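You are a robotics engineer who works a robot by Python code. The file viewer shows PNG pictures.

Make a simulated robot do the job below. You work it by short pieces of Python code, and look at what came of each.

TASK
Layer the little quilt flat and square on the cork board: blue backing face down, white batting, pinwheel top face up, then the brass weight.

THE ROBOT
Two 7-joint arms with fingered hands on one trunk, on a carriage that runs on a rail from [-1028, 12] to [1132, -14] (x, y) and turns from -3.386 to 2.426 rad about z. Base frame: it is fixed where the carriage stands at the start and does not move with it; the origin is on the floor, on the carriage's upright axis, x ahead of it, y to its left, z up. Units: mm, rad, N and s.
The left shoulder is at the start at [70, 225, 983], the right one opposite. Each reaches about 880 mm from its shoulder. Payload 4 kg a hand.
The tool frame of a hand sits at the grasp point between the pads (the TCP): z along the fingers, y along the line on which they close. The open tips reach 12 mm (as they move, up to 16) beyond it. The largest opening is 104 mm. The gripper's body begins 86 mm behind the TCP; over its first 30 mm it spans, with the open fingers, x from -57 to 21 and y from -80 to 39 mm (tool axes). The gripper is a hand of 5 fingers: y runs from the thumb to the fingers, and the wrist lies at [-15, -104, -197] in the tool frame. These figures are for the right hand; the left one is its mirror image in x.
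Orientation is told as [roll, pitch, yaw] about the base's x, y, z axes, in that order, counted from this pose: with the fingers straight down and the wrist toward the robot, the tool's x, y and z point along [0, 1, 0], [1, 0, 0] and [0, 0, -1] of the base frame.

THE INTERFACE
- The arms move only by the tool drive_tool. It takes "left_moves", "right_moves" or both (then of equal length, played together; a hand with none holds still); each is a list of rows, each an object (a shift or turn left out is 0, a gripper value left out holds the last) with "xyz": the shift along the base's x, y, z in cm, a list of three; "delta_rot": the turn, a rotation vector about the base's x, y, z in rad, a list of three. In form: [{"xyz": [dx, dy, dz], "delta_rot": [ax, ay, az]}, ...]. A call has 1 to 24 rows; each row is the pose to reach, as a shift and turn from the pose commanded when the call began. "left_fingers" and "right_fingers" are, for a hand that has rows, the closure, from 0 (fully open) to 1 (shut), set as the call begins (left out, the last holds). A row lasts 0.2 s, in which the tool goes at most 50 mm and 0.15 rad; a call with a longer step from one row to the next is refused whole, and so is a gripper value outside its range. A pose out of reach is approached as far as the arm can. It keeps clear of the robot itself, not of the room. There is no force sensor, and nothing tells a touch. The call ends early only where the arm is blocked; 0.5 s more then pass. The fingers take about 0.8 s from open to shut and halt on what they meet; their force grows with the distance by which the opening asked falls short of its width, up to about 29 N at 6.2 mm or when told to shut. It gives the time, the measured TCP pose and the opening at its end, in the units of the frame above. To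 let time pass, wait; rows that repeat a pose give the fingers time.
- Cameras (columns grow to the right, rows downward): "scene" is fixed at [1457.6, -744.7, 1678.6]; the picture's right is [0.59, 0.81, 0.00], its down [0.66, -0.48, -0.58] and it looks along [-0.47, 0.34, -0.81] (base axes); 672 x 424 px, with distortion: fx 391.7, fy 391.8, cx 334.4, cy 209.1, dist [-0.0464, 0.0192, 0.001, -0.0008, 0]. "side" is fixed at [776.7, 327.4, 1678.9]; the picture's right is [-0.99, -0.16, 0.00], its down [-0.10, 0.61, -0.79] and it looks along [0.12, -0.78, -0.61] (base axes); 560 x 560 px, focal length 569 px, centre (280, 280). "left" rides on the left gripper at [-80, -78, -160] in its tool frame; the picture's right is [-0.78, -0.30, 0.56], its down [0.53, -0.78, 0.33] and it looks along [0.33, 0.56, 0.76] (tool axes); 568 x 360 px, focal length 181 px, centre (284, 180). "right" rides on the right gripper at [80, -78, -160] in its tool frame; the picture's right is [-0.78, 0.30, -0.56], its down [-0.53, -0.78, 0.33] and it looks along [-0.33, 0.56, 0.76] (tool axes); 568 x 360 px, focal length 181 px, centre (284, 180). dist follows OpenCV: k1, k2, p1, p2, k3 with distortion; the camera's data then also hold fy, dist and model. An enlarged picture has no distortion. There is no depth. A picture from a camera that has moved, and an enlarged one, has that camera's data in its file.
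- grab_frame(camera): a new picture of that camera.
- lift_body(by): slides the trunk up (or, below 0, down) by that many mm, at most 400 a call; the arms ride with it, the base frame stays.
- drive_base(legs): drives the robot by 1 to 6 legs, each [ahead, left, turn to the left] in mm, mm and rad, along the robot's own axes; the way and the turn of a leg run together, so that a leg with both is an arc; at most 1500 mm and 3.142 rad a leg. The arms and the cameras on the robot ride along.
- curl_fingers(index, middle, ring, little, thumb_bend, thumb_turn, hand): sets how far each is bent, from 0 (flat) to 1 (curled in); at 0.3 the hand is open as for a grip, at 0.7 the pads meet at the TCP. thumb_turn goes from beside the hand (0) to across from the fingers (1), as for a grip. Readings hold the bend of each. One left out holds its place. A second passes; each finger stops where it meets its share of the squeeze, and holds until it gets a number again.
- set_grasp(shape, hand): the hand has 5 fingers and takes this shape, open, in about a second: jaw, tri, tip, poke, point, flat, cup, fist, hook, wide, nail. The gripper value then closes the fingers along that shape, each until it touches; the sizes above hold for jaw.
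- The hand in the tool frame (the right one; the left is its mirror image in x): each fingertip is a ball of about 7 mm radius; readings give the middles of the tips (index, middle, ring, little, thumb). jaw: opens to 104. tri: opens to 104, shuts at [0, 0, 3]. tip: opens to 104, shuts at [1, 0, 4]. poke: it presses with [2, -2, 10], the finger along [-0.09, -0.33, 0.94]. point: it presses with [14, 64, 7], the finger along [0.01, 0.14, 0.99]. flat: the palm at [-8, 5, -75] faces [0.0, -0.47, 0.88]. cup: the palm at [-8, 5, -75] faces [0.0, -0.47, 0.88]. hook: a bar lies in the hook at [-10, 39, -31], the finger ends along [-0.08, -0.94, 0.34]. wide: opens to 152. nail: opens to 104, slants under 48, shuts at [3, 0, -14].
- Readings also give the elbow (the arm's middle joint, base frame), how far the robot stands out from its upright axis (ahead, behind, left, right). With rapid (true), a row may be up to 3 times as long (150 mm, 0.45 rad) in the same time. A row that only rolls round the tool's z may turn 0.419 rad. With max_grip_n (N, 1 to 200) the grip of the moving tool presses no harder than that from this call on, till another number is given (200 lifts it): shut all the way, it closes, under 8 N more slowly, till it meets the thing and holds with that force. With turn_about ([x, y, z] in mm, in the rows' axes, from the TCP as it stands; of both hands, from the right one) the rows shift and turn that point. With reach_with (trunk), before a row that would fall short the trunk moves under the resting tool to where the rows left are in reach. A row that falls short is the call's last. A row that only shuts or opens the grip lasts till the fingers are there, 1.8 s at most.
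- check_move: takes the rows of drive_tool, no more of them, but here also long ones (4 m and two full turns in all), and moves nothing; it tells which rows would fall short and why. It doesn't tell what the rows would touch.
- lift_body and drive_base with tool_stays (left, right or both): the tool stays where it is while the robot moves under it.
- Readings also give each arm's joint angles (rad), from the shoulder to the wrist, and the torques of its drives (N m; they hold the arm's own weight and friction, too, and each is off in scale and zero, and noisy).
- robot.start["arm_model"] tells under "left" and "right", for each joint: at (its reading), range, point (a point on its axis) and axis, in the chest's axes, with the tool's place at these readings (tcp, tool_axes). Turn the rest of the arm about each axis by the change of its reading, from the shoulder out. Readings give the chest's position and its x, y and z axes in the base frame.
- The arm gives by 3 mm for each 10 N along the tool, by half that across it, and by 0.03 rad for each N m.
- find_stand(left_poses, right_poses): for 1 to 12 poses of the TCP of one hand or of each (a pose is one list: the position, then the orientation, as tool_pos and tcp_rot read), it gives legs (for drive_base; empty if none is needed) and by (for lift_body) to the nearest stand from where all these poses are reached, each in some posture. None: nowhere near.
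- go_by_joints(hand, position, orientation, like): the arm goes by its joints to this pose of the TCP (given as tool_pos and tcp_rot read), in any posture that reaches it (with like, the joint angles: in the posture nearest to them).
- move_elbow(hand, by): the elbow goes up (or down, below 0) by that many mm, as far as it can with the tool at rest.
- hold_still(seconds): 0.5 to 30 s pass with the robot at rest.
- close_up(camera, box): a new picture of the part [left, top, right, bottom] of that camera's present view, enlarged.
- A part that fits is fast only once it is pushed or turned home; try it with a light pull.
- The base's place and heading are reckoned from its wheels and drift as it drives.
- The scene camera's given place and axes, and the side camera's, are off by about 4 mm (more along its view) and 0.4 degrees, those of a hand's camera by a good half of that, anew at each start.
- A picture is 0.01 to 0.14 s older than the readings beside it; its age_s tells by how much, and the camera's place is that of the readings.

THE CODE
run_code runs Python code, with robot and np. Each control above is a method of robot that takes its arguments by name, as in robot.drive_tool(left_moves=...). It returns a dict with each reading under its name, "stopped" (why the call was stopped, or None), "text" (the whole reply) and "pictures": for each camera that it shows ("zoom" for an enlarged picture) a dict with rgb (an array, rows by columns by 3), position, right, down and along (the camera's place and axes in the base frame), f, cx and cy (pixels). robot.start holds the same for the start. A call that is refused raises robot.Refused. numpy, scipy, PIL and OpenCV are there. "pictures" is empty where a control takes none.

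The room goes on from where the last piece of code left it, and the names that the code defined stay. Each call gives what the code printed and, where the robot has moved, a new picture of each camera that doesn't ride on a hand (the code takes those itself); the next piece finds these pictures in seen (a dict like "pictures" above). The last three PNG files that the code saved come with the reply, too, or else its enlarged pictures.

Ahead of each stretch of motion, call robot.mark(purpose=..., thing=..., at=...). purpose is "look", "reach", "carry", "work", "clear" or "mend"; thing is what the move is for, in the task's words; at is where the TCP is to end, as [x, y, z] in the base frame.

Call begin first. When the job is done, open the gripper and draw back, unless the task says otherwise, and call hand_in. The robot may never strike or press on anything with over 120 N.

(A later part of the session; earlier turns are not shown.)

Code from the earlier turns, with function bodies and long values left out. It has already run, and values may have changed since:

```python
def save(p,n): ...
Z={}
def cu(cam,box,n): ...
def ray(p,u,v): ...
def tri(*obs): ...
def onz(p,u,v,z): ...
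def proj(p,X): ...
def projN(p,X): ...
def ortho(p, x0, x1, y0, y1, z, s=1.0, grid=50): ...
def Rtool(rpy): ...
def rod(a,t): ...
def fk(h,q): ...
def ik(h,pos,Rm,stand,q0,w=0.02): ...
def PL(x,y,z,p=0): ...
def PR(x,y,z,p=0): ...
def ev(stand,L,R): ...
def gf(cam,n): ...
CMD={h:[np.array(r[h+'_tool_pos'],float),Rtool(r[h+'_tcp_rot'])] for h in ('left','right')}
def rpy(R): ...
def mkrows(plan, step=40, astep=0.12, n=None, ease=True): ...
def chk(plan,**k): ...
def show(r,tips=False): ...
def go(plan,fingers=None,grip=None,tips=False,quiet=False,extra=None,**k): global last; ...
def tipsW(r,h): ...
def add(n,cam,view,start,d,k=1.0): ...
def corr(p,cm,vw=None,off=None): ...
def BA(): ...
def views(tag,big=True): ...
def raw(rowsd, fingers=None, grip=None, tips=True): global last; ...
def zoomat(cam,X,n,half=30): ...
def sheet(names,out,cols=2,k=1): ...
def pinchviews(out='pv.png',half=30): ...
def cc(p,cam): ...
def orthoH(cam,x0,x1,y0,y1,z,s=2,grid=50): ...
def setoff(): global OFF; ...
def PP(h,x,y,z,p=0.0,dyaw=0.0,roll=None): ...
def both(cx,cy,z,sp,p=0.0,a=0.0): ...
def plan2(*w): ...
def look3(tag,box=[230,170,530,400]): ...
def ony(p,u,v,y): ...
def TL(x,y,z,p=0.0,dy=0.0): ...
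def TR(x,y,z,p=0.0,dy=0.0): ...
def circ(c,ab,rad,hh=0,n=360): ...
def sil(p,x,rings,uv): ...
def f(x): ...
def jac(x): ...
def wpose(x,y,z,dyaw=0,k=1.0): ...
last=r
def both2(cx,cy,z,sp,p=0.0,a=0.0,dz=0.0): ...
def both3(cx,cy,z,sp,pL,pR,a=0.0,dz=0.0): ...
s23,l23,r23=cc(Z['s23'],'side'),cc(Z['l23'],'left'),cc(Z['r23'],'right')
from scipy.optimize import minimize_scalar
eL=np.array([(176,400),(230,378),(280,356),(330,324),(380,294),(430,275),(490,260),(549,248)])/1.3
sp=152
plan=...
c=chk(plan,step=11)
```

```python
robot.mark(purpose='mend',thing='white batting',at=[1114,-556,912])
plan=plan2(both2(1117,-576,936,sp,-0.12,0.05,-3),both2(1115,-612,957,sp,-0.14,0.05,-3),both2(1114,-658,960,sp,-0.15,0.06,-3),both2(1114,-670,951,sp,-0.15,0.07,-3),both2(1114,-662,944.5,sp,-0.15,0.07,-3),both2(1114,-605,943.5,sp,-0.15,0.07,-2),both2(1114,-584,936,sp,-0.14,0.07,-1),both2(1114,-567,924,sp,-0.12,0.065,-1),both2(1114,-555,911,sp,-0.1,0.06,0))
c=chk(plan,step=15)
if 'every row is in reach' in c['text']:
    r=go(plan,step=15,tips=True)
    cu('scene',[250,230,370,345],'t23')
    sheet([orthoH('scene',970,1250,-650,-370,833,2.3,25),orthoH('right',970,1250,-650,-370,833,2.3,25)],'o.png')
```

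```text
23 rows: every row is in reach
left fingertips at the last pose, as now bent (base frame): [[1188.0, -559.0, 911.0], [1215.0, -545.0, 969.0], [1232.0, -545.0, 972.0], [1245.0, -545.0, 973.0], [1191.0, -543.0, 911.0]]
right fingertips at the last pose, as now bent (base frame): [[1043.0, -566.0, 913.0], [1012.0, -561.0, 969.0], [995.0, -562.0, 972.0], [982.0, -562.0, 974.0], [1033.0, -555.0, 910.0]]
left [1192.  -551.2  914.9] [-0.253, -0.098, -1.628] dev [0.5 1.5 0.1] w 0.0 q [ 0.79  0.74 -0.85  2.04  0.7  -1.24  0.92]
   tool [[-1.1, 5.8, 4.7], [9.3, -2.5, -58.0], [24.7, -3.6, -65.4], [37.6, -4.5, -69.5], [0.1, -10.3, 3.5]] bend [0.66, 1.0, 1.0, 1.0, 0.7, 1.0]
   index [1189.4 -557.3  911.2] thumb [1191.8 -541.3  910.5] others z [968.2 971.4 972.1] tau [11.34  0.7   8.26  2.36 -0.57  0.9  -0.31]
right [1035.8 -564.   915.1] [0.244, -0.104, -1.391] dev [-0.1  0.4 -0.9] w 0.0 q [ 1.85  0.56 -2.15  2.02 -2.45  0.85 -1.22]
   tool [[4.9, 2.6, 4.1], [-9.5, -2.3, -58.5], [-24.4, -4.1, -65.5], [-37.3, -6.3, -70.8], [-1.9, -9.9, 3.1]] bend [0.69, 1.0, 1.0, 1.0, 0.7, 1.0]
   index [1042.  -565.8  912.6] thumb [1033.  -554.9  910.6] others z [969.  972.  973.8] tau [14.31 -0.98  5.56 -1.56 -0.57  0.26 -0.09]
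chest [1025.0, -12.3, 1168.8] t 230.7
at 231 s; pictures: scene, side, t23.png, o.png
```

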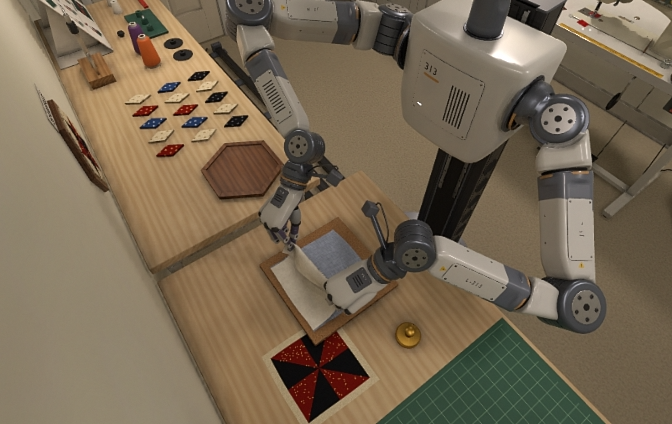

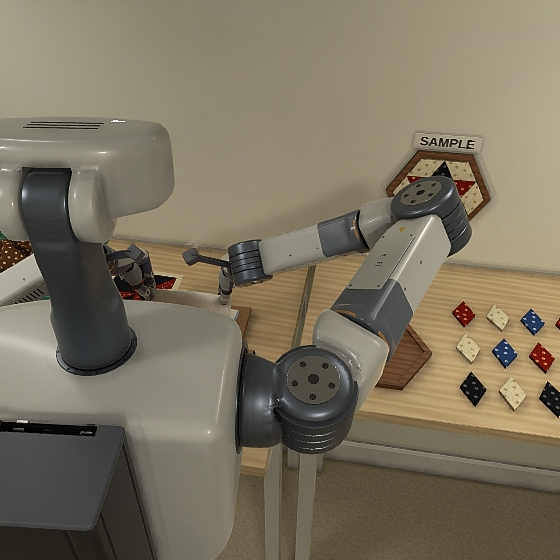

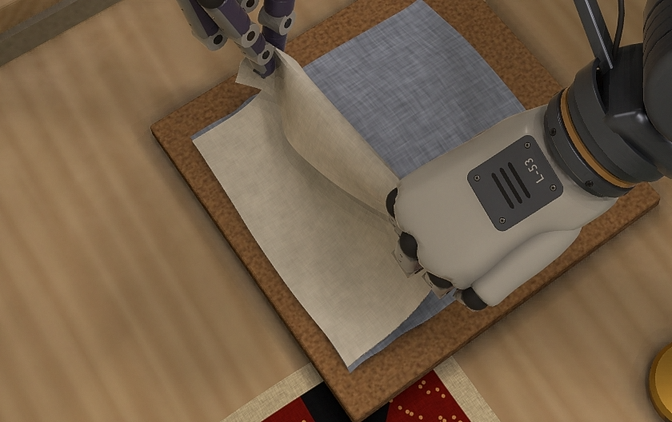

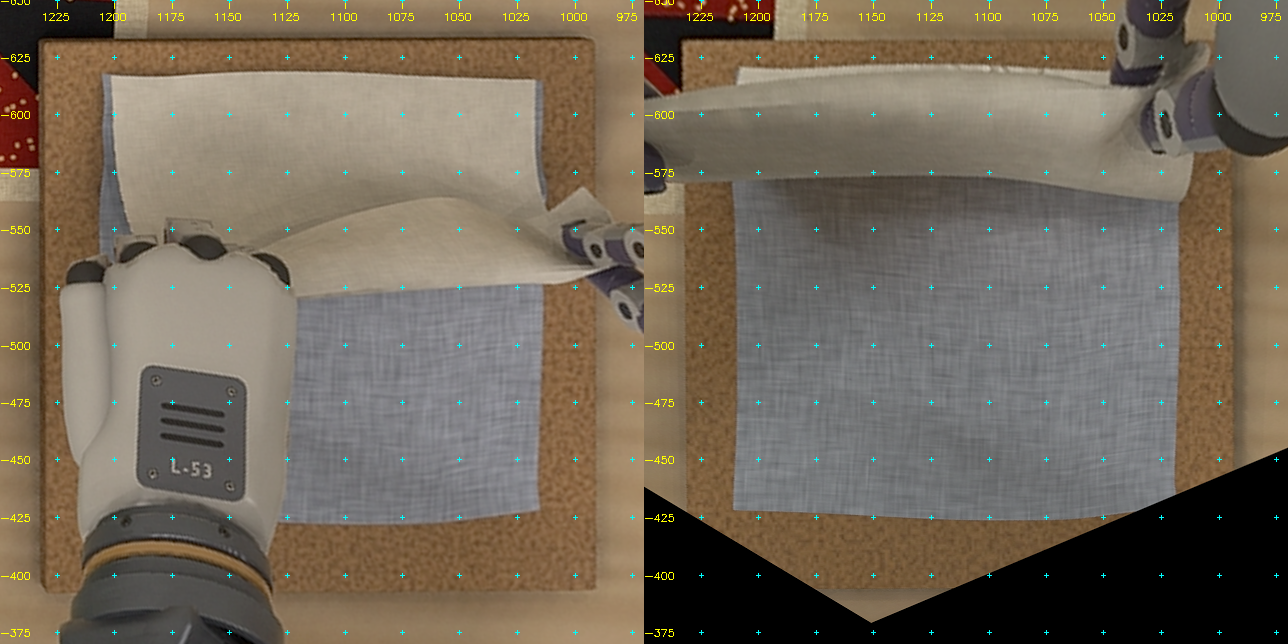

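```python
robot.mark(purpose='carry',thing='white batting',at=[1114,-504,852])
plan=plan2(both2(1114,-549,910,sp,-0.1,0.06,0),both2(1114,-531,888,sp,-0.06,0.055,0),both2(1114,-515,868,sp,-0.02,0.05,0),both2(1114,-505,850,sp,0.02,0.045,0))
c=chk(plan,step=11)
if 'every row is in reach' in c['text']:
    r=go(plan,step=11,tips=True)
    pinchviews(half=55)
    sheet([orthoH('scene',970,1250,-650,-370,833,2.3,25),orthoH('right',970,1250,-650,-370,833,2.3,25)],'o.png')
```

```text
10 rows: every row is in reach
left fingertips at the last pose, as now bent (base frame): [[1188.0, -510.0, 849.0], [1214.0, -504.0, 908.0], [1231.0, -504.0, 911.0], [1244.0, -504.0, 913.0], [1191.0, -494.0, 850.0]]
right fingertips at the last pose, as now bent (base frame): [[1042.0, -515.0, 851.0], [1013.0, -516.0, 908.0], [996.0, -517.0, 911.0], [983.0, -517.0, 913.0], [1033.0, -503.0, 850.0]]
left [1190.3 -503.9  853.6] [-0.249, 0.019, -1.647] dev [-1.2  0.4  0.1] w 0.0 q [ 0.68  0.79 -0.9   2.08  0.69 -1.22  0.95]
   tool [[-1.1, 5.8, 4.7], [9.3, -2.5, -58.0], [24.7, -3.6, -65.4], [37.6, -4.5, -69.5], [0.1, -10.3, 3.5]] bend [0.67, 1.0, 1.0, 1.0, 0.7, 1.0]
   index [1187.6 -509.4  849.2] thumb [1190.3 -493.5  850.4] others z [907.6 911.  911.8] tau [ 9.59  1.83  8.14  3.16 -0.51  0.93 -0.26]
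right [1036.5 -514.1  852. ] [0.247, 0.02, -1.404] dev [ 0.6 -0.4 -2.5] w 0.0 q [ 1.72  0.53 -2.16  2.05 -2.49  0.91 -1.15]
   tool [[4.9, 2.6, 4.1], [-9.5, -2.3, -58.5], [-24.4, -4.1, -65.5], [-37.3, -6.3, -70.8], [-1.9, -9.9, 3.1]] bend [0.69, 1.0, 1.0, 1.0, 0.7, 1.0]
   index [1042.6 -515.7  849.2] thumb [1033.8 -504.5  848.7] others z [906.4 909.6 911.6] tau [13.7  -0.75  5.34  0.07 -0.53  0.31 -0.03]
chest [1024.7, -12.7, 1168.4] t 233.1
at 239 s; pictures: scene, side, pv.png, o.png
```

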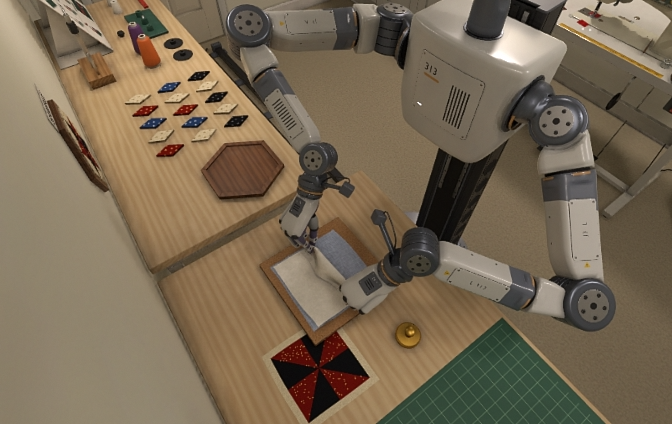

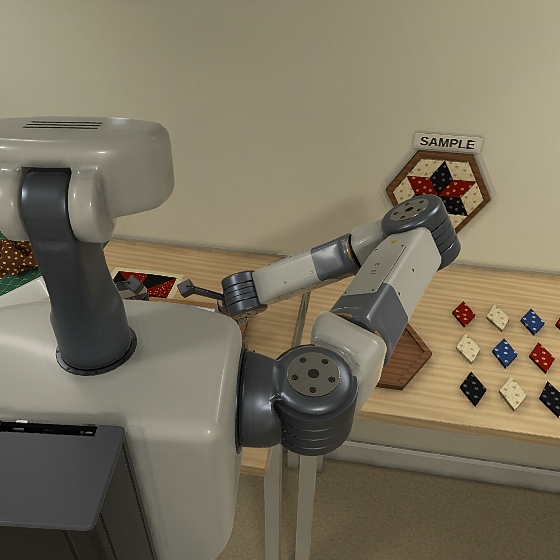

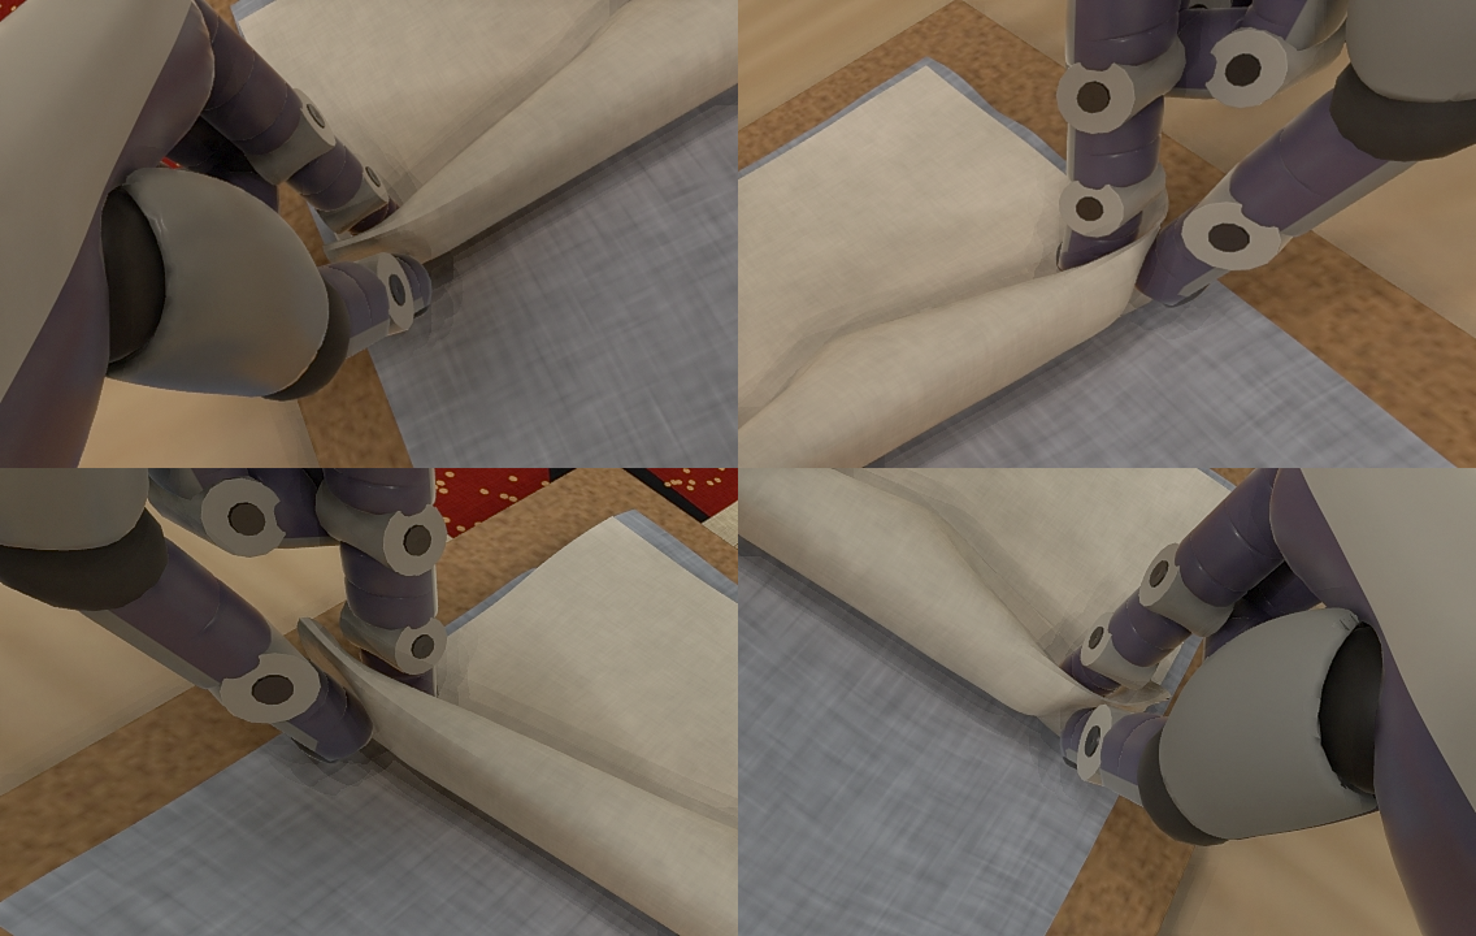

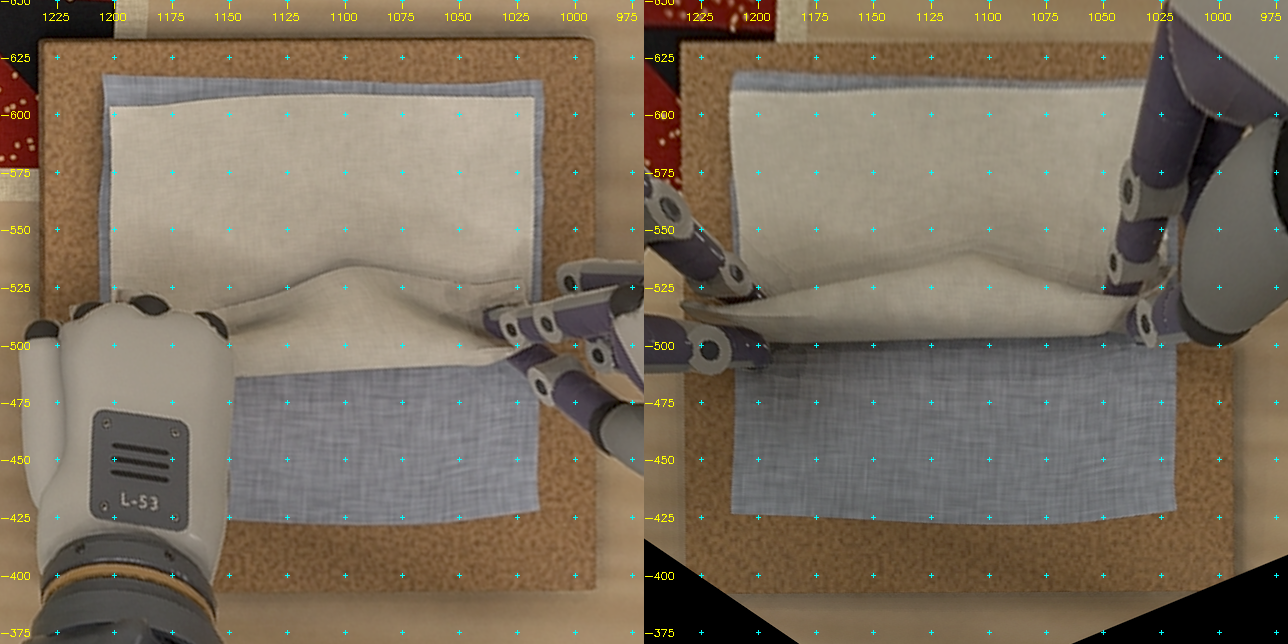

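```python
robot.mark(purpose='work',thing='white batting',at=[1116,-447,852])
rows={'left':[TL(1192,-490,852.5,0.02,0.04),TL(1194,-472,852,0.02,0.04),TL(1196,-456,852,0.02,0.04),TL(1197,-445,852,0.02,0.04)],
      'right':[TR(1035,-499,854,0.02,0.03),TR(1034,-480,853.5,0.02,0.02),TR(1033,-462,853.5,0.02,0.01),TR(1032,-449,853.5,0.02,0.0)]}
c=chk({h:[v[-1]] for h,v in rows.items()},step=15)
if 'every row is in reach' in c['text']:
    r=raw(rows,fingers={'left':0.18,'right':0.18})
    pinchviews(half=70)
    cu('scene',[260,205,400,345],'t23')
```

```text
6 rows: every row is in reach
left fingertips at the last pose, as now bent (base frame): [[1194.0, -450.0, 848.0], [1220.0, -445.0, 907.0], [1237.0, -445.0, 909.0], [1250.0, -445.0, 911.0], [1196.0, -434.0, 849.0]]
right fingertips at the last pose, as now bent (base frame): [[1038.0, -451.0, 850.0], [1009.0, -450.0, 907.0], [992.0, -450.0, 910.0], [979.0, -450.0, 912.0], [1030.0, -439.0, 849.0]]
left [1195.8 -443.   852.5] [-0.25, 0.017, -1.645] dev [-1.2  2.   0.5] w 84.5 q [ 0.57  0.9  -0.89  2.28  0.64 -1.23  1.04]
   tool [[0.0, 49.1, 4.4], [9.2, -3.1, -47.5], [25.4, -6.3, -55.8], [36.0, -7.4, -61.6], [0.4, -50.7, 2.8]] bend [0.37, 0.93, 0.95, 0.96, 0.37, 0.98]
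   index [1191.1 -491.8  847.4] thumb [1199.3 -392.4  850.6] others z [896.3 900.4 903.4] tau [ 8.07  1.94  7.37  2.98 -0.42  0.98 -0.26]
right [1032.5 -449.6  851.5] [0.251, 0.018, -1.446] dev [ 0.5 -0.6 -2. ] w 84.4 q [ 1.68  0.53 -2.15  2.26 -2.6   1.11 -0.97]
   tool [[0.3, 50.3, 3.8], [-9.4, -4.0, -47.0], [-25.5, -6.7, -55.7], [-37.0, -9.9, -62.2], [-0.1, -51.1, 3.0]] bend [0.37, 0.93, 0.95, 0.96, 0.37, 0.98]
   index [1040.  -499.3  847. ] thumb [1026.8 -398.8  849.5] others z [894.8 899.2 902.7] tau [12.56 -0.08  5.11  1.29 -0.63  0.26 -0.04]
chest [1025.5, -12.0, 1166.4] t 240.8
at 241 s; pictures: scene, side, pv.png, t23.png
```

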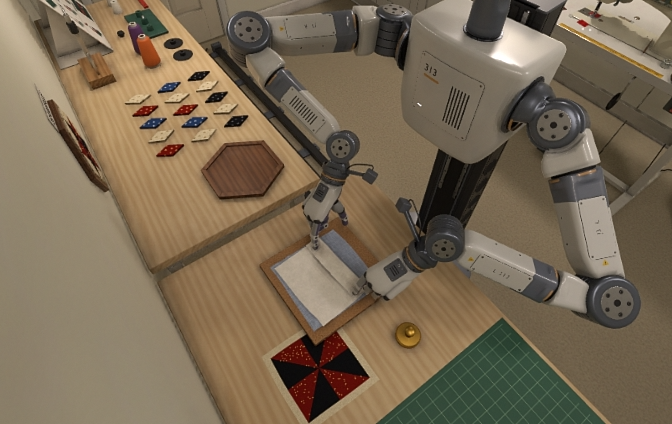

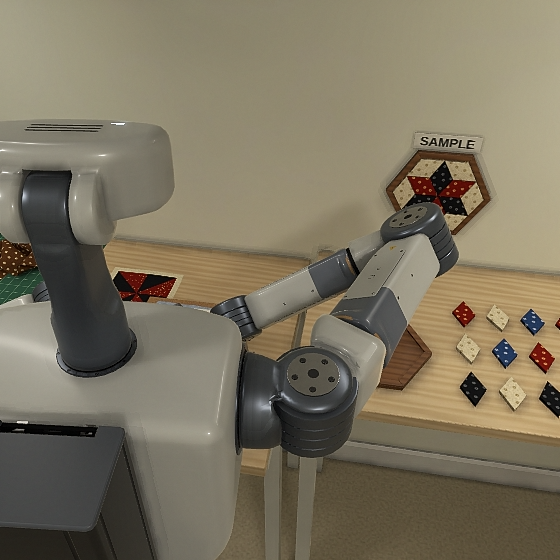

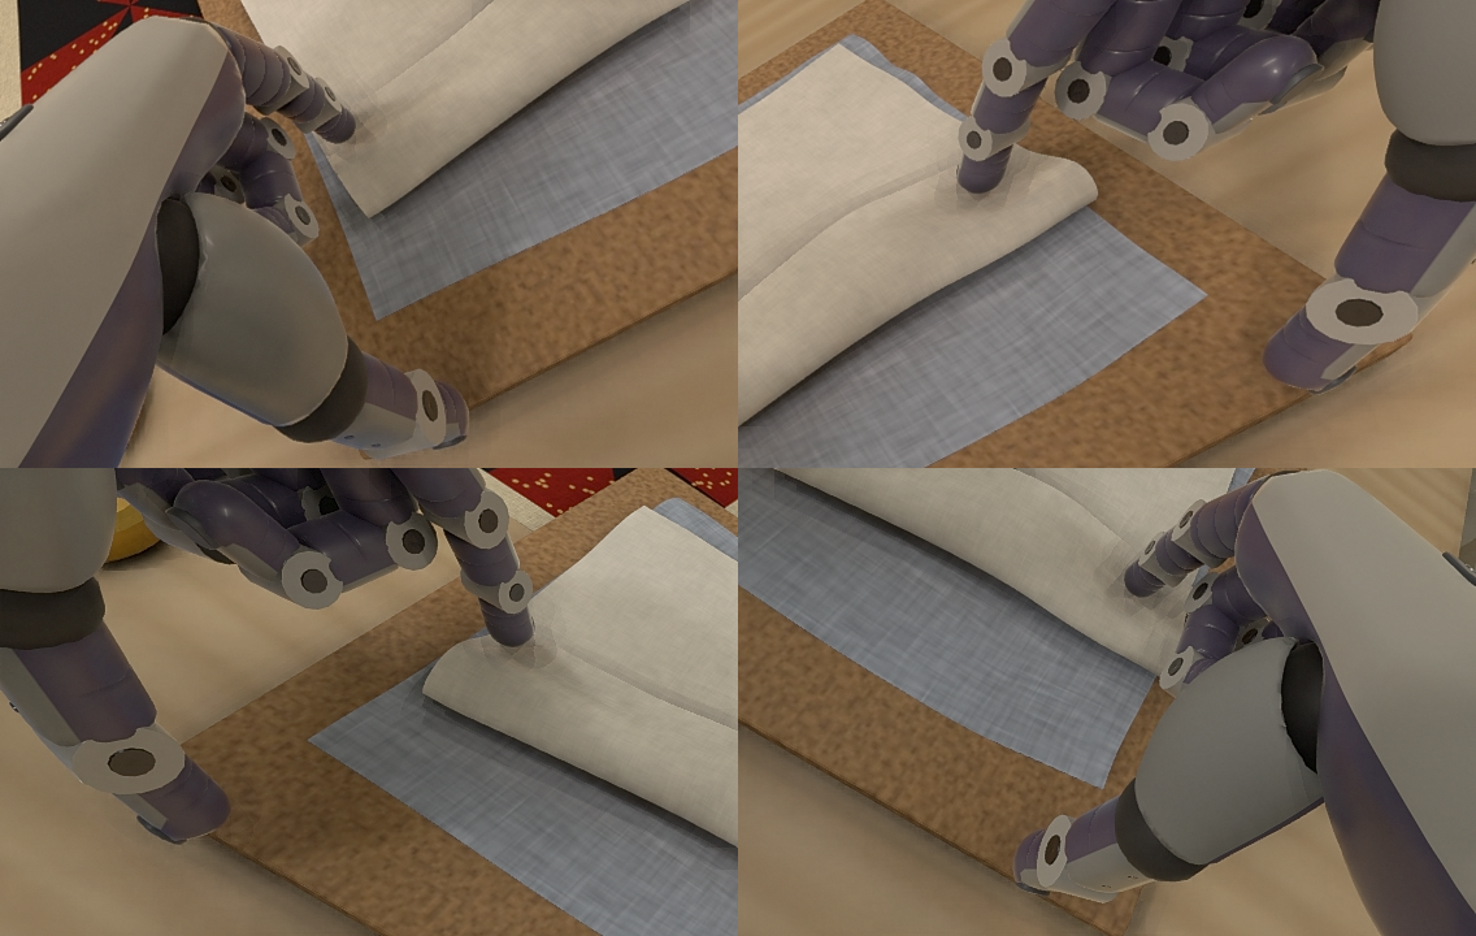

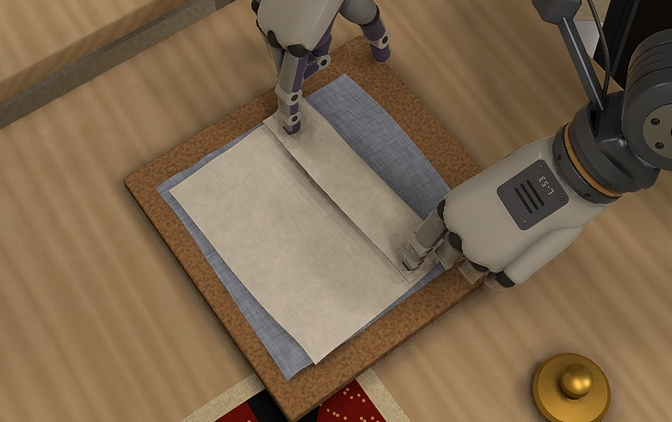

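```python
print(CMD)
sheet([orthoH(c,970,1250,-650,-370,834,2.3,25) for c in('scene','right','left')],'o.png')
```

```text
{'left': [array([1197., -445.,  852.]), array([[ 0.97, -0.08, -0.25],
       [-0.07, -1.  ,  0.04],
       [-0.25, -0.02, -0.97]])], 'right': [array([1032. , -449. ,  853.5]), array([[ 0.96,  0.12,  0.24],
       [ 0.11, -0.99,  0.05],
       [ 0.25, -0.02, -0.97]])]}
at 241 s; pictures: o.png
```

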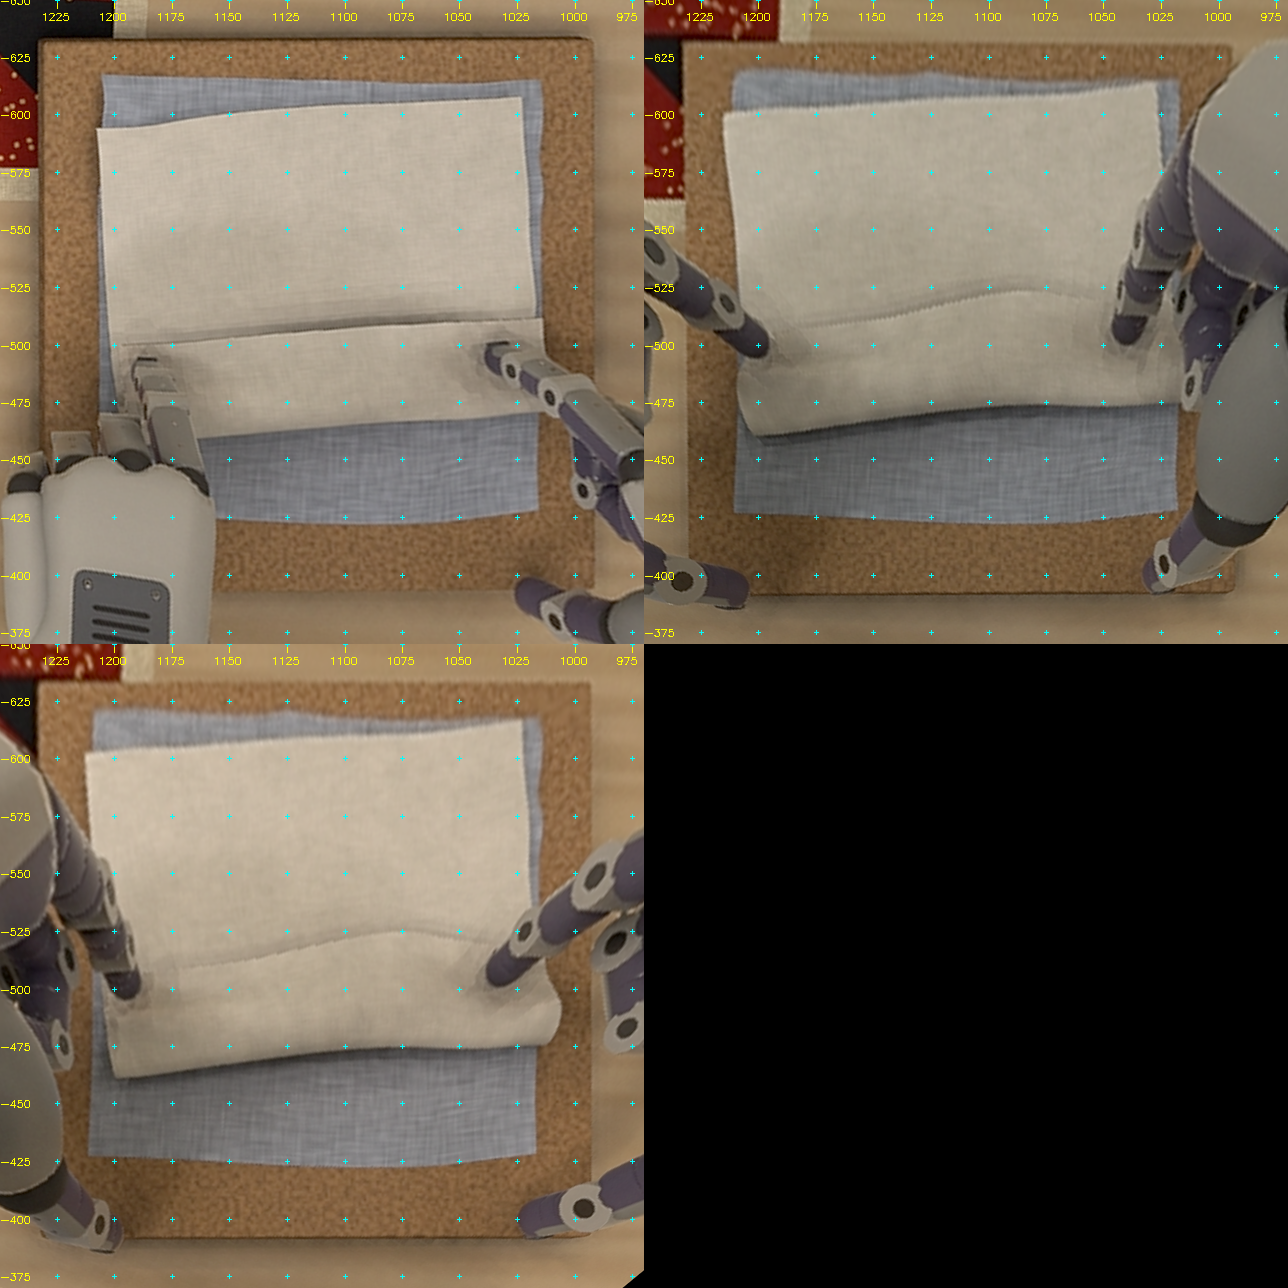

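```python
zoomat('right',[1191,-485,840],'a1',40);zoomat('left',[1040,-492,840],'a2',40);zoomat('left',[1191,-485,840],'a3',50);zoomat('right',[1040,-492,840],'a4',50)
import os
for n in('a1','a2','a3','a4'): os.remove(n+'.png')
sheet(['a1','a2','a3','a4'],'pv.png',k=1.3)
print(last['text'])
```

```text
clock: 240.8
left_tool_pos: [1195.8, -443.0, 852.5]
left_tcp_rot: [-0.25, 0.017, -1.645]
left_gripper_width: 84.5
left_shape: tip
left_bend: [0.37, 0.93, 0.95, 0.96, 0.37, 0.98]
left_fingertips: [[0.0, 49.1, 4.4], [9.2, -3.1, -47.5], [25.4, -6.3, -55.8], [36.0, -7.4, -61.6], [0.4, -50.7, 2.8]]
left_joint angles: [0.569, 0.901, -0.885, 2.276, 0.637, -1.23, 1.044]
left_joint torques: [8.07, 1.94, 7.37, 2.98, -0.42, 0.98, -0.26]
left_elbow: [1526.4, -161.3, 986.0]
right_tool_pos: [1032.5, -449.6, 851.5]
right_tcp_rot: [0.251, 0.018, -1.446]
right_gripper_width: 84.4
right_shape: tip
right_bend: [0.37, 0.93, 0.95, 0.96, 0.37, 0.98]
right_fingertips: [[0.3, 50.3, 3.8], [-9.4, -4.0, -47.0], [-25.5, -6.7, -55.7], [-37.0, -9.9, -62.2], [-0.1, -51.1, 3.0]]
right_joint angles: [1.682, 0.534, -2.154, 2.257, -2.595, 1.115, -0.974]
right_joint torques: [12.56, -0.08, 5.11, 1.29, -0.63, 0.26, -0.04]
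right_elbow: [679.5, -418.5, 1189.6]
left joints allow a turn about the tool's z of: [4.014, -1.92]
right joints allow a turn about the tool's z of: [5.061, -1.745]
trunk travel left (down, up): [-663.0, 277.0]
robot x, y, heading: [1024.3, -14.4, -1.469]
stands out: [505.0, 378.0, 557.0, 2273.0]
chest position: [1025.5, -12.0, 1166.4]
chest axes: [[0.0992, -0.9951, -0.0001], [0.9951, 0.0992, -0.0001], [0.0001, -0.0001, 1.0]]
at 241 s; pictures: pv.png
```

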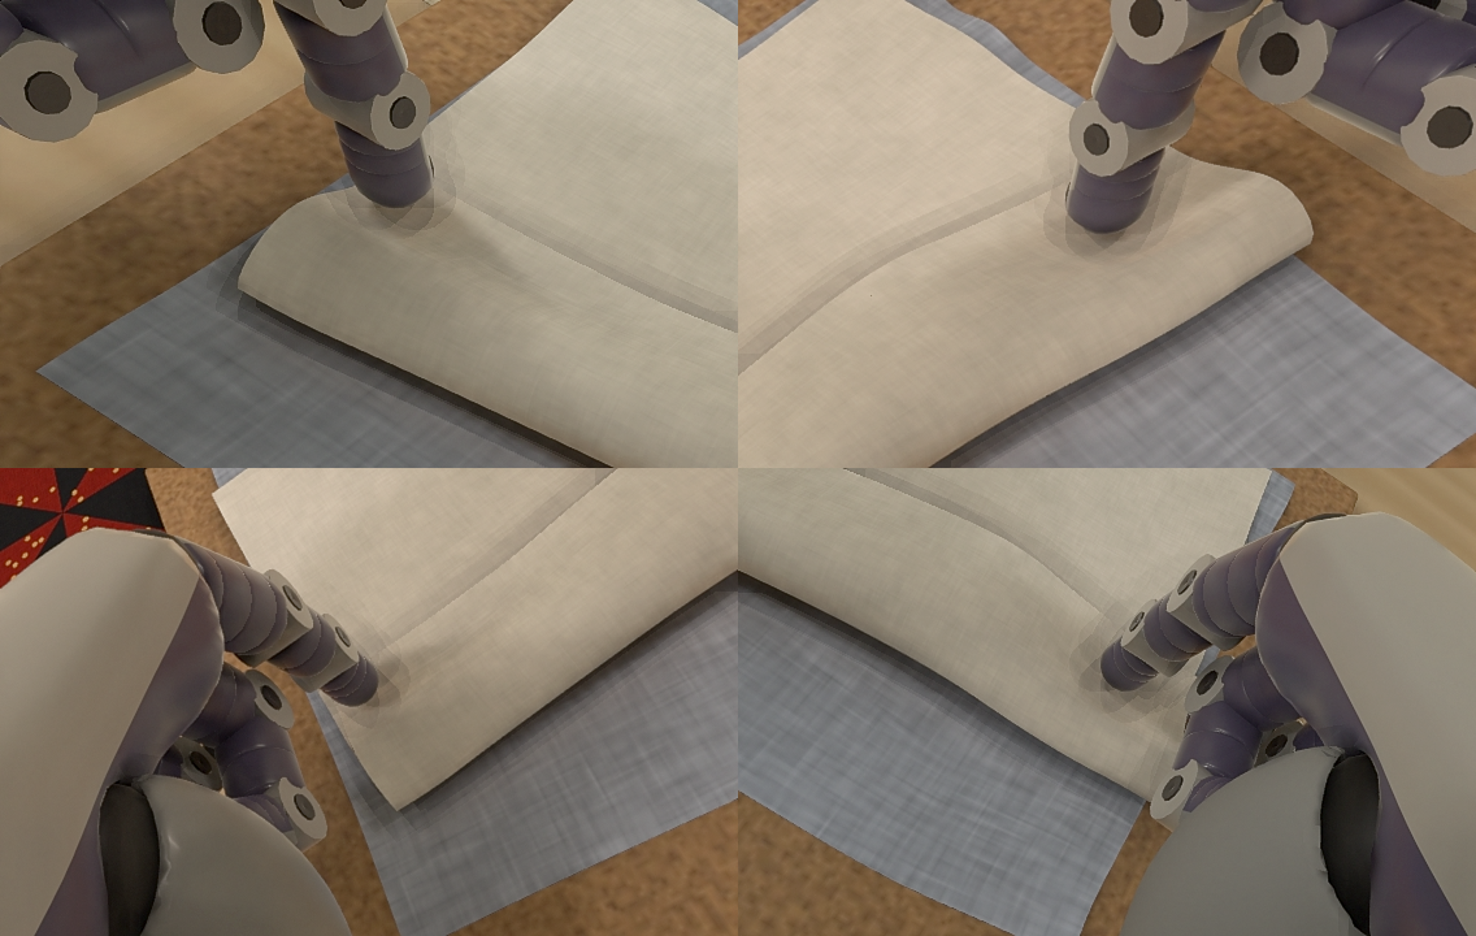

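```python
robot.mark(purpose='work',thing='white batting',at=[1197,-410,866])
pl={'left':[TL(1197,-430,852,0.02,0.04),TL(1197,-416,853,0.02,0.04)],'right':[TR(1032,-434,853.5,0.02,0),TR(1032,-420,854.5,0.02,0)]}
chk(pl,step=6)
go(pl,step=6,tips=True)
sheet([orthoH(c,970,1250,-650,-370,834,2.3,25) for c in('scene','right')],'o.png')
zoomat('right',[1191,-460,840],'a1',40);zoomat('left',[1040,-465,840],'a2',40)
for n in('a1','a2'): os.remove(n+'.png')
sheet(['a1','a2'],'pv.png',k=1.3)
```

```text
7 rows: every row is in reach
left fingertips at the last pose, as now bent (base frame): [[1192.0, -464.0, 849.0], [1217.0, -415.0, 897.0], [1235.0, -413.0, 902.0], [1247.0, -413.0, 905.0], [1200.0, -365.0, 852.0]]
right fingertips at the last pose, as now bent (base frame): [[1039.0, -469.0, 849.0], [1012.0, -419.0, 897.0], [994.0, -418.0, 901.0], [981.0, -418.0, 905.0], [1027.0, -369.0, 852.0]]
left [1196.5 -416.7  852.9] [-0.248, 0.019, -1.646] dev [-0.5 -0.7 -0.1] w 84.5 q [ 0.53  0.95 -0.9   2.36  0.59 -1.23  1.1 ]
   tool [[0.0, 49.1, 4.4], [9.2, -3.1, -47.5], [25.4, -6.3, -55.8], [36.0, -7.4, -61.6], [0.4, -50.7, 2.8]] bend [0.37, 0.93, 0.95, 0.96, 0.37, 0.98]
   index [1191.7 -465.5  847.7] thumb [1200.  -366.1  851.1] others z [896.7 900.9 903.9] tau [ 6.31  2.1   7.27  3.66 -0.63  0.92 -0.16]
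right [1032.7 -421.   854.1] [0.25, 0.017, -1.445] dev [ 0.7 -1.  -0.4] w 84.4 q [ 1.66  0.52 -2.15  2.33 -2.63  1.2  -0.92]
   tool [[0.3, 50.3, 3.8], [-9.4, -4.0, -47.0], [-25.5, -6.7, -55.7], [-37.0, -9.9, -62.2], [-0.1, -51.1, 3.0]] bend [0.37, 0.93, 0.95, 0.96, 0.37, 0.98]
   index [1040.2 -470.7  849.6] thumb [1026.9 -370.2  852. ] others z [897.4 901.9 905.4] tau [12.04  0.29  4.98  1.37 -0.64  0.23 -0.02]
chest [1024.7, -13.0, 1169.8] t 242.6
at 243 s; pictures: scene, side, o.png, pv.png
```

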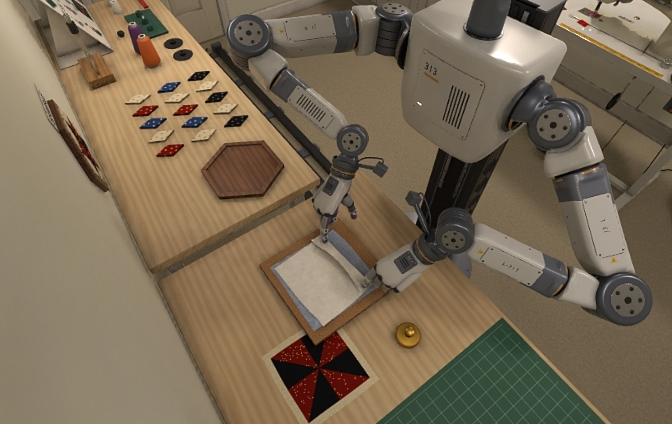

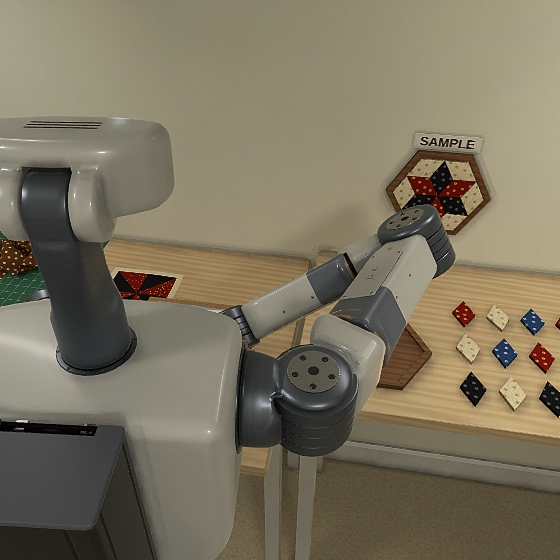

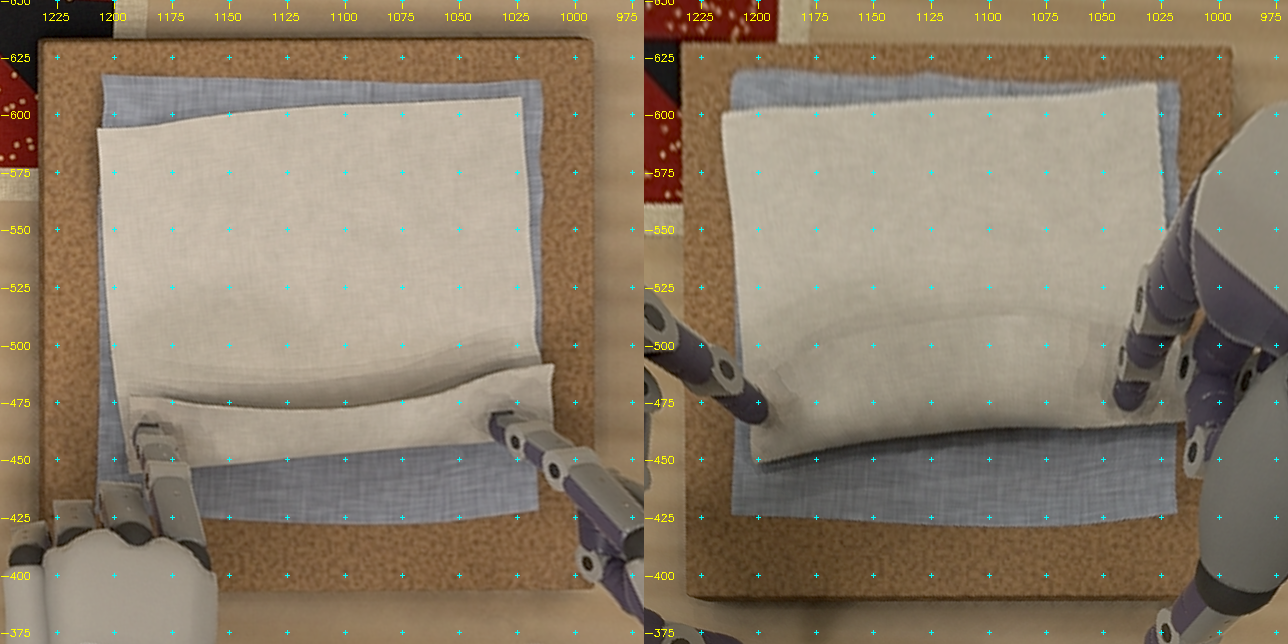

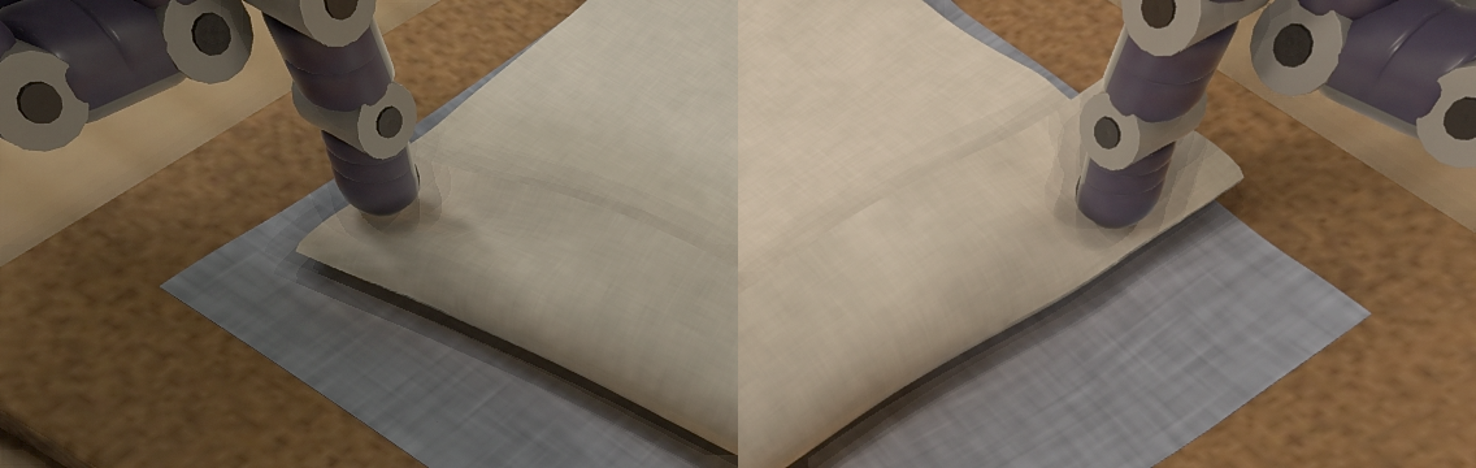

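```python
robot.mark(purpose='work',thing='white batting',at=[1197,-400,895])
pl={'left':[TL(1197,-405,856,0.02,0.04),TL(1197,-395,870,0.02,0.04),TL(1197,-398,897,0.02,0.04)],'right':[TR(1032,-408,857,0.02,0),TR(1032,-398,871,0.02,0),TR(1032,-401,897,0.02,0)]}
c=chk(pl,step=8)
if 'every row is in reach' in c['text']:
    go(pl,step=8,tips=True)
    sheet([orthoH(c,970,1250,-650,-370,834,2.3,25) for c in('scene','right')],'o.png')
    gf('left','a1');gf('right','a2');sheet(['a1','a2'],'pv.png',k=1.3)
    for n in('a1','a2'): os.remove(n+'.png')
```

```text
9 rows: every row is in reach
left fingertips at the last pose, as now bent (base frame): [[1192.0, -446.0, 893.0], [1217.0, -397.0, 941.0], [1235.0, -395.0, 946.0], [1247.0, -395.0, 949.0], [1200.0, -347.0, 896.0]]
right fingertips at the last pose, as now bent (base frame): [[1039.0, -450.0, 891.0], [1012.0, -400.0, 939.0], [994.0, -399.0, 943.0], [981.0, -399.0, 947.0], [1027.0, -350.0, 894.0]]
left [1195.4 -397.7  897.1] [-0.248, 0.021, -1.648] dev [-1.6  0.3  0.1] w 84.5 q [ 0.59  0.98 -0.84  2.47  0.7  -1.35  1.13]
   tool [[0.0, 49.1, 4.4], [9.2, -3.1, -47.5], [25.4, -6.3, -55.8], [36.0, -7.4, -61.6], [0.4, -50.7, 2.8]] bend [0.37, 0.93, 0.95, 0.96, 0.37, 0.98]
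   index [1190.5 -446.5  891.8] thumb [1199.  -347.1  895.4] others z [940.9 945.1 948.1] tau [ 6.84  2.19  7.2   2.3  -0.49  0.88 -0.25]
right [1033.1 -399.2  894.5] [0.25, 0.019, -1.446] dev [ 1.1  1.8 -2.5] w 84.4 q [ 1.75  0.52 -2.08  2.44 -2.51  1.27 -0.91]
   tool [[0.3, 50.3, 3.8], [-9.4, -4.0, -47.0], [-25.5, -6.7, -55.7], [-37.0, -9.9, -62.2], [-0.1, -51.1, 3.0]] bend [0.37, 0.93, 0.95, 0.96, 0.37, 0.98]
   index [1040.6 -448.9  889.9] thumb [1027.4 -348.4  892.5] others z [937.8 942.3 945.8] tau [11.31 -0.91  4.73  0.39 -0.68  0.3  -0.06]
chest [1025.5, -10.8, 1166.9] t 244.8
at 245 s; pictures: scene, side, o.png, pv.png
```

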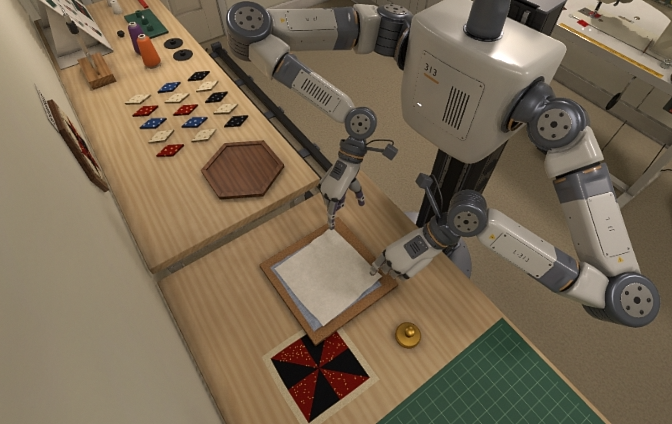

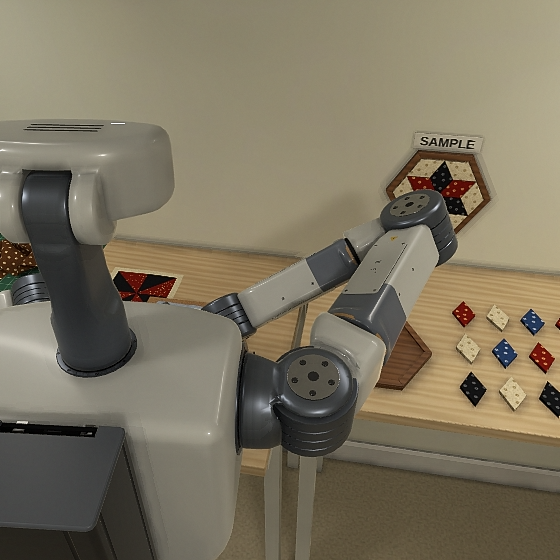

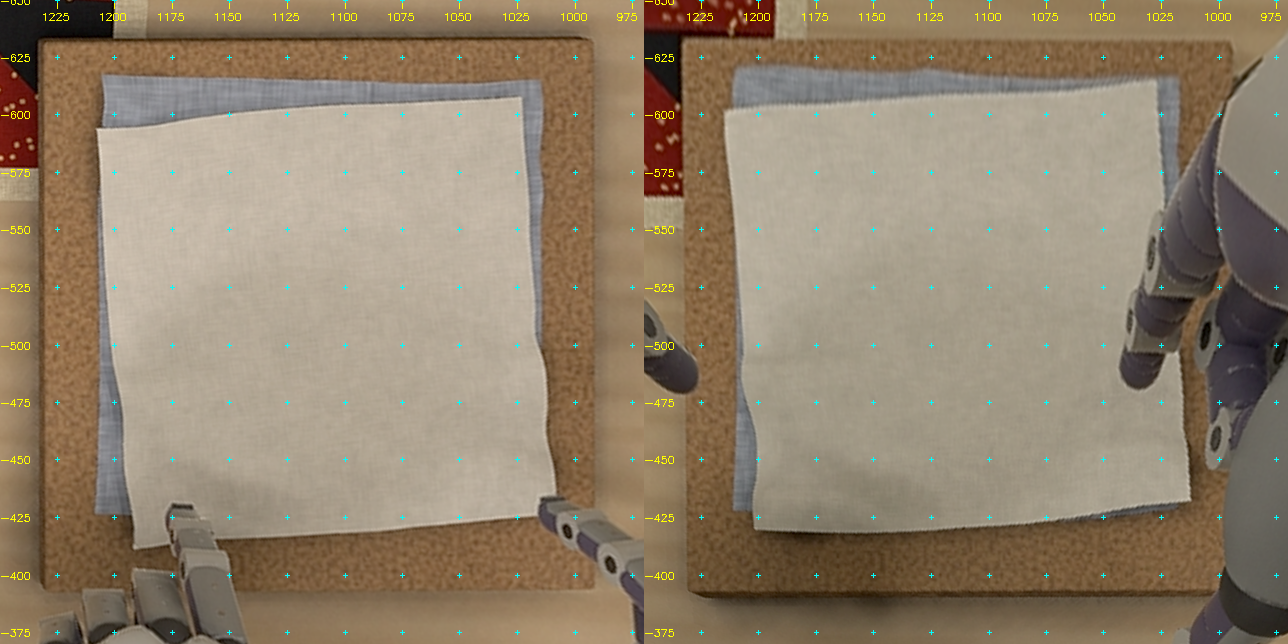

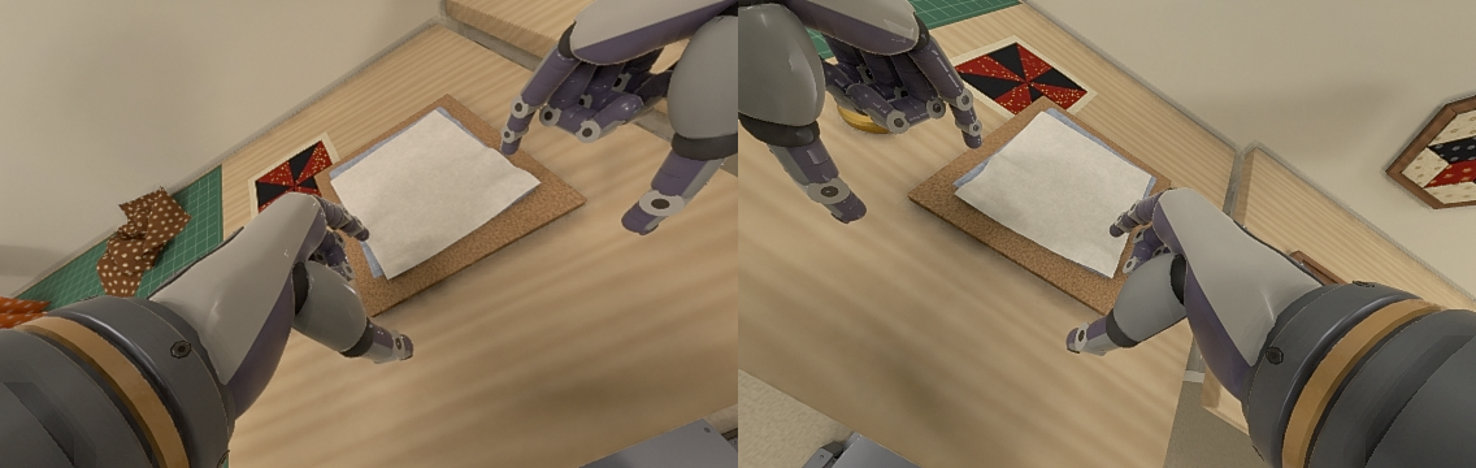

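```python
robot.mark(purpose='reach',thing='white batting',at=[1193,-576,848])
pl={'left':[TL(1195,-480,893),TL(1193,-560,872),TL(1193,-576,856),TL(1193,-576,848.5)],'right':[TR(1038,-486,893),TR(1043,-571,872),TR(1043,-587,855),TR(1043,-587,847)]}
c=chk(pl,step=20)
if 'every row is in reach' in c['text']:
    go(pl,step=20,tips=True,fingers={'left':0.9,'right':0.9})
    pinchviews(half=30)
    sheet([orthoH(c,970,1250,-650,-370,834,2.3,25) for c in('scene','right')],'o.png')
```

```text
13 rows: every row is in reach
left fingertips at the last pose, as now bent (base frame): [[1186.0, -624.0, 845.0], [1213.0, -575.0, 892.0], [1231.0, -573.0, 897.0], [1243.0, -574.0, 900.0], [1198.0, -525.0, 846.0]]
right fingertips at the last pose, as now bent (base frame): [[1050.0, -636.0, 842.0], [1023.0, -585.0, 889.0], [1005.0, -584.0, 893.0], [991.0, -584.0, 897.0], [1038.0, -536.0, 843.0]]
left [1192.3 -575.9  848.7] [-0.248, 0.003, -1.692] dev [-0.7  0.1  0.2] w 10.0 q [ 0.78  0.67 -0.91  1.8   0.78 -1.14  0.75]
   tool [[-1.3, 12.8, 3.8], [8.4, -4.2, -47.2], [25.3, -7.2, -54.3], [36.0, -7.4, -61.6], [0.0, -13.2, 3.5]] bend [0.65, 0.93, 0.95, 0.96, 0.66, 1.0]
   index [1188.6 -588.3  845.3] thumb [1193.  -562.7  845.3] others z [892.4 895.1 899.6] tau [11.82  0.66  8.45  3.57 -0.45  1.16 -0.18]
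right [1043.1 -586.4  845.5] [0.25, 0.002, -1.45] dev [ 0.1  0.6 -1.5] w 10.0 q [ 1.68  0.48 -2.13  1.81 -2.41  0.81 -1.26]
   tool [[1.0, 12.0, 4.0], [-9.4, -4.0, -47.0], [-25.5, -6.7, -55.7], [-36.4, -8.0, -60.6], [-0.4, -12.8, 2.7]] bend [0.66, 0.93, 0.95, 0.96, 0.67, 1.0]
   index [1046.5 -598.1  841.8] thumb [1041.8 -573.7  842.8] others z [888.7 893.2 895.2] tau [14.7  -0.11  6.1  -0.61 -0.69  0.19  0.03]
chest [1024.8, -10.5, 1169.7] t 247.9
at 248 s; pictures: scene, side, pv.png, o.png
```

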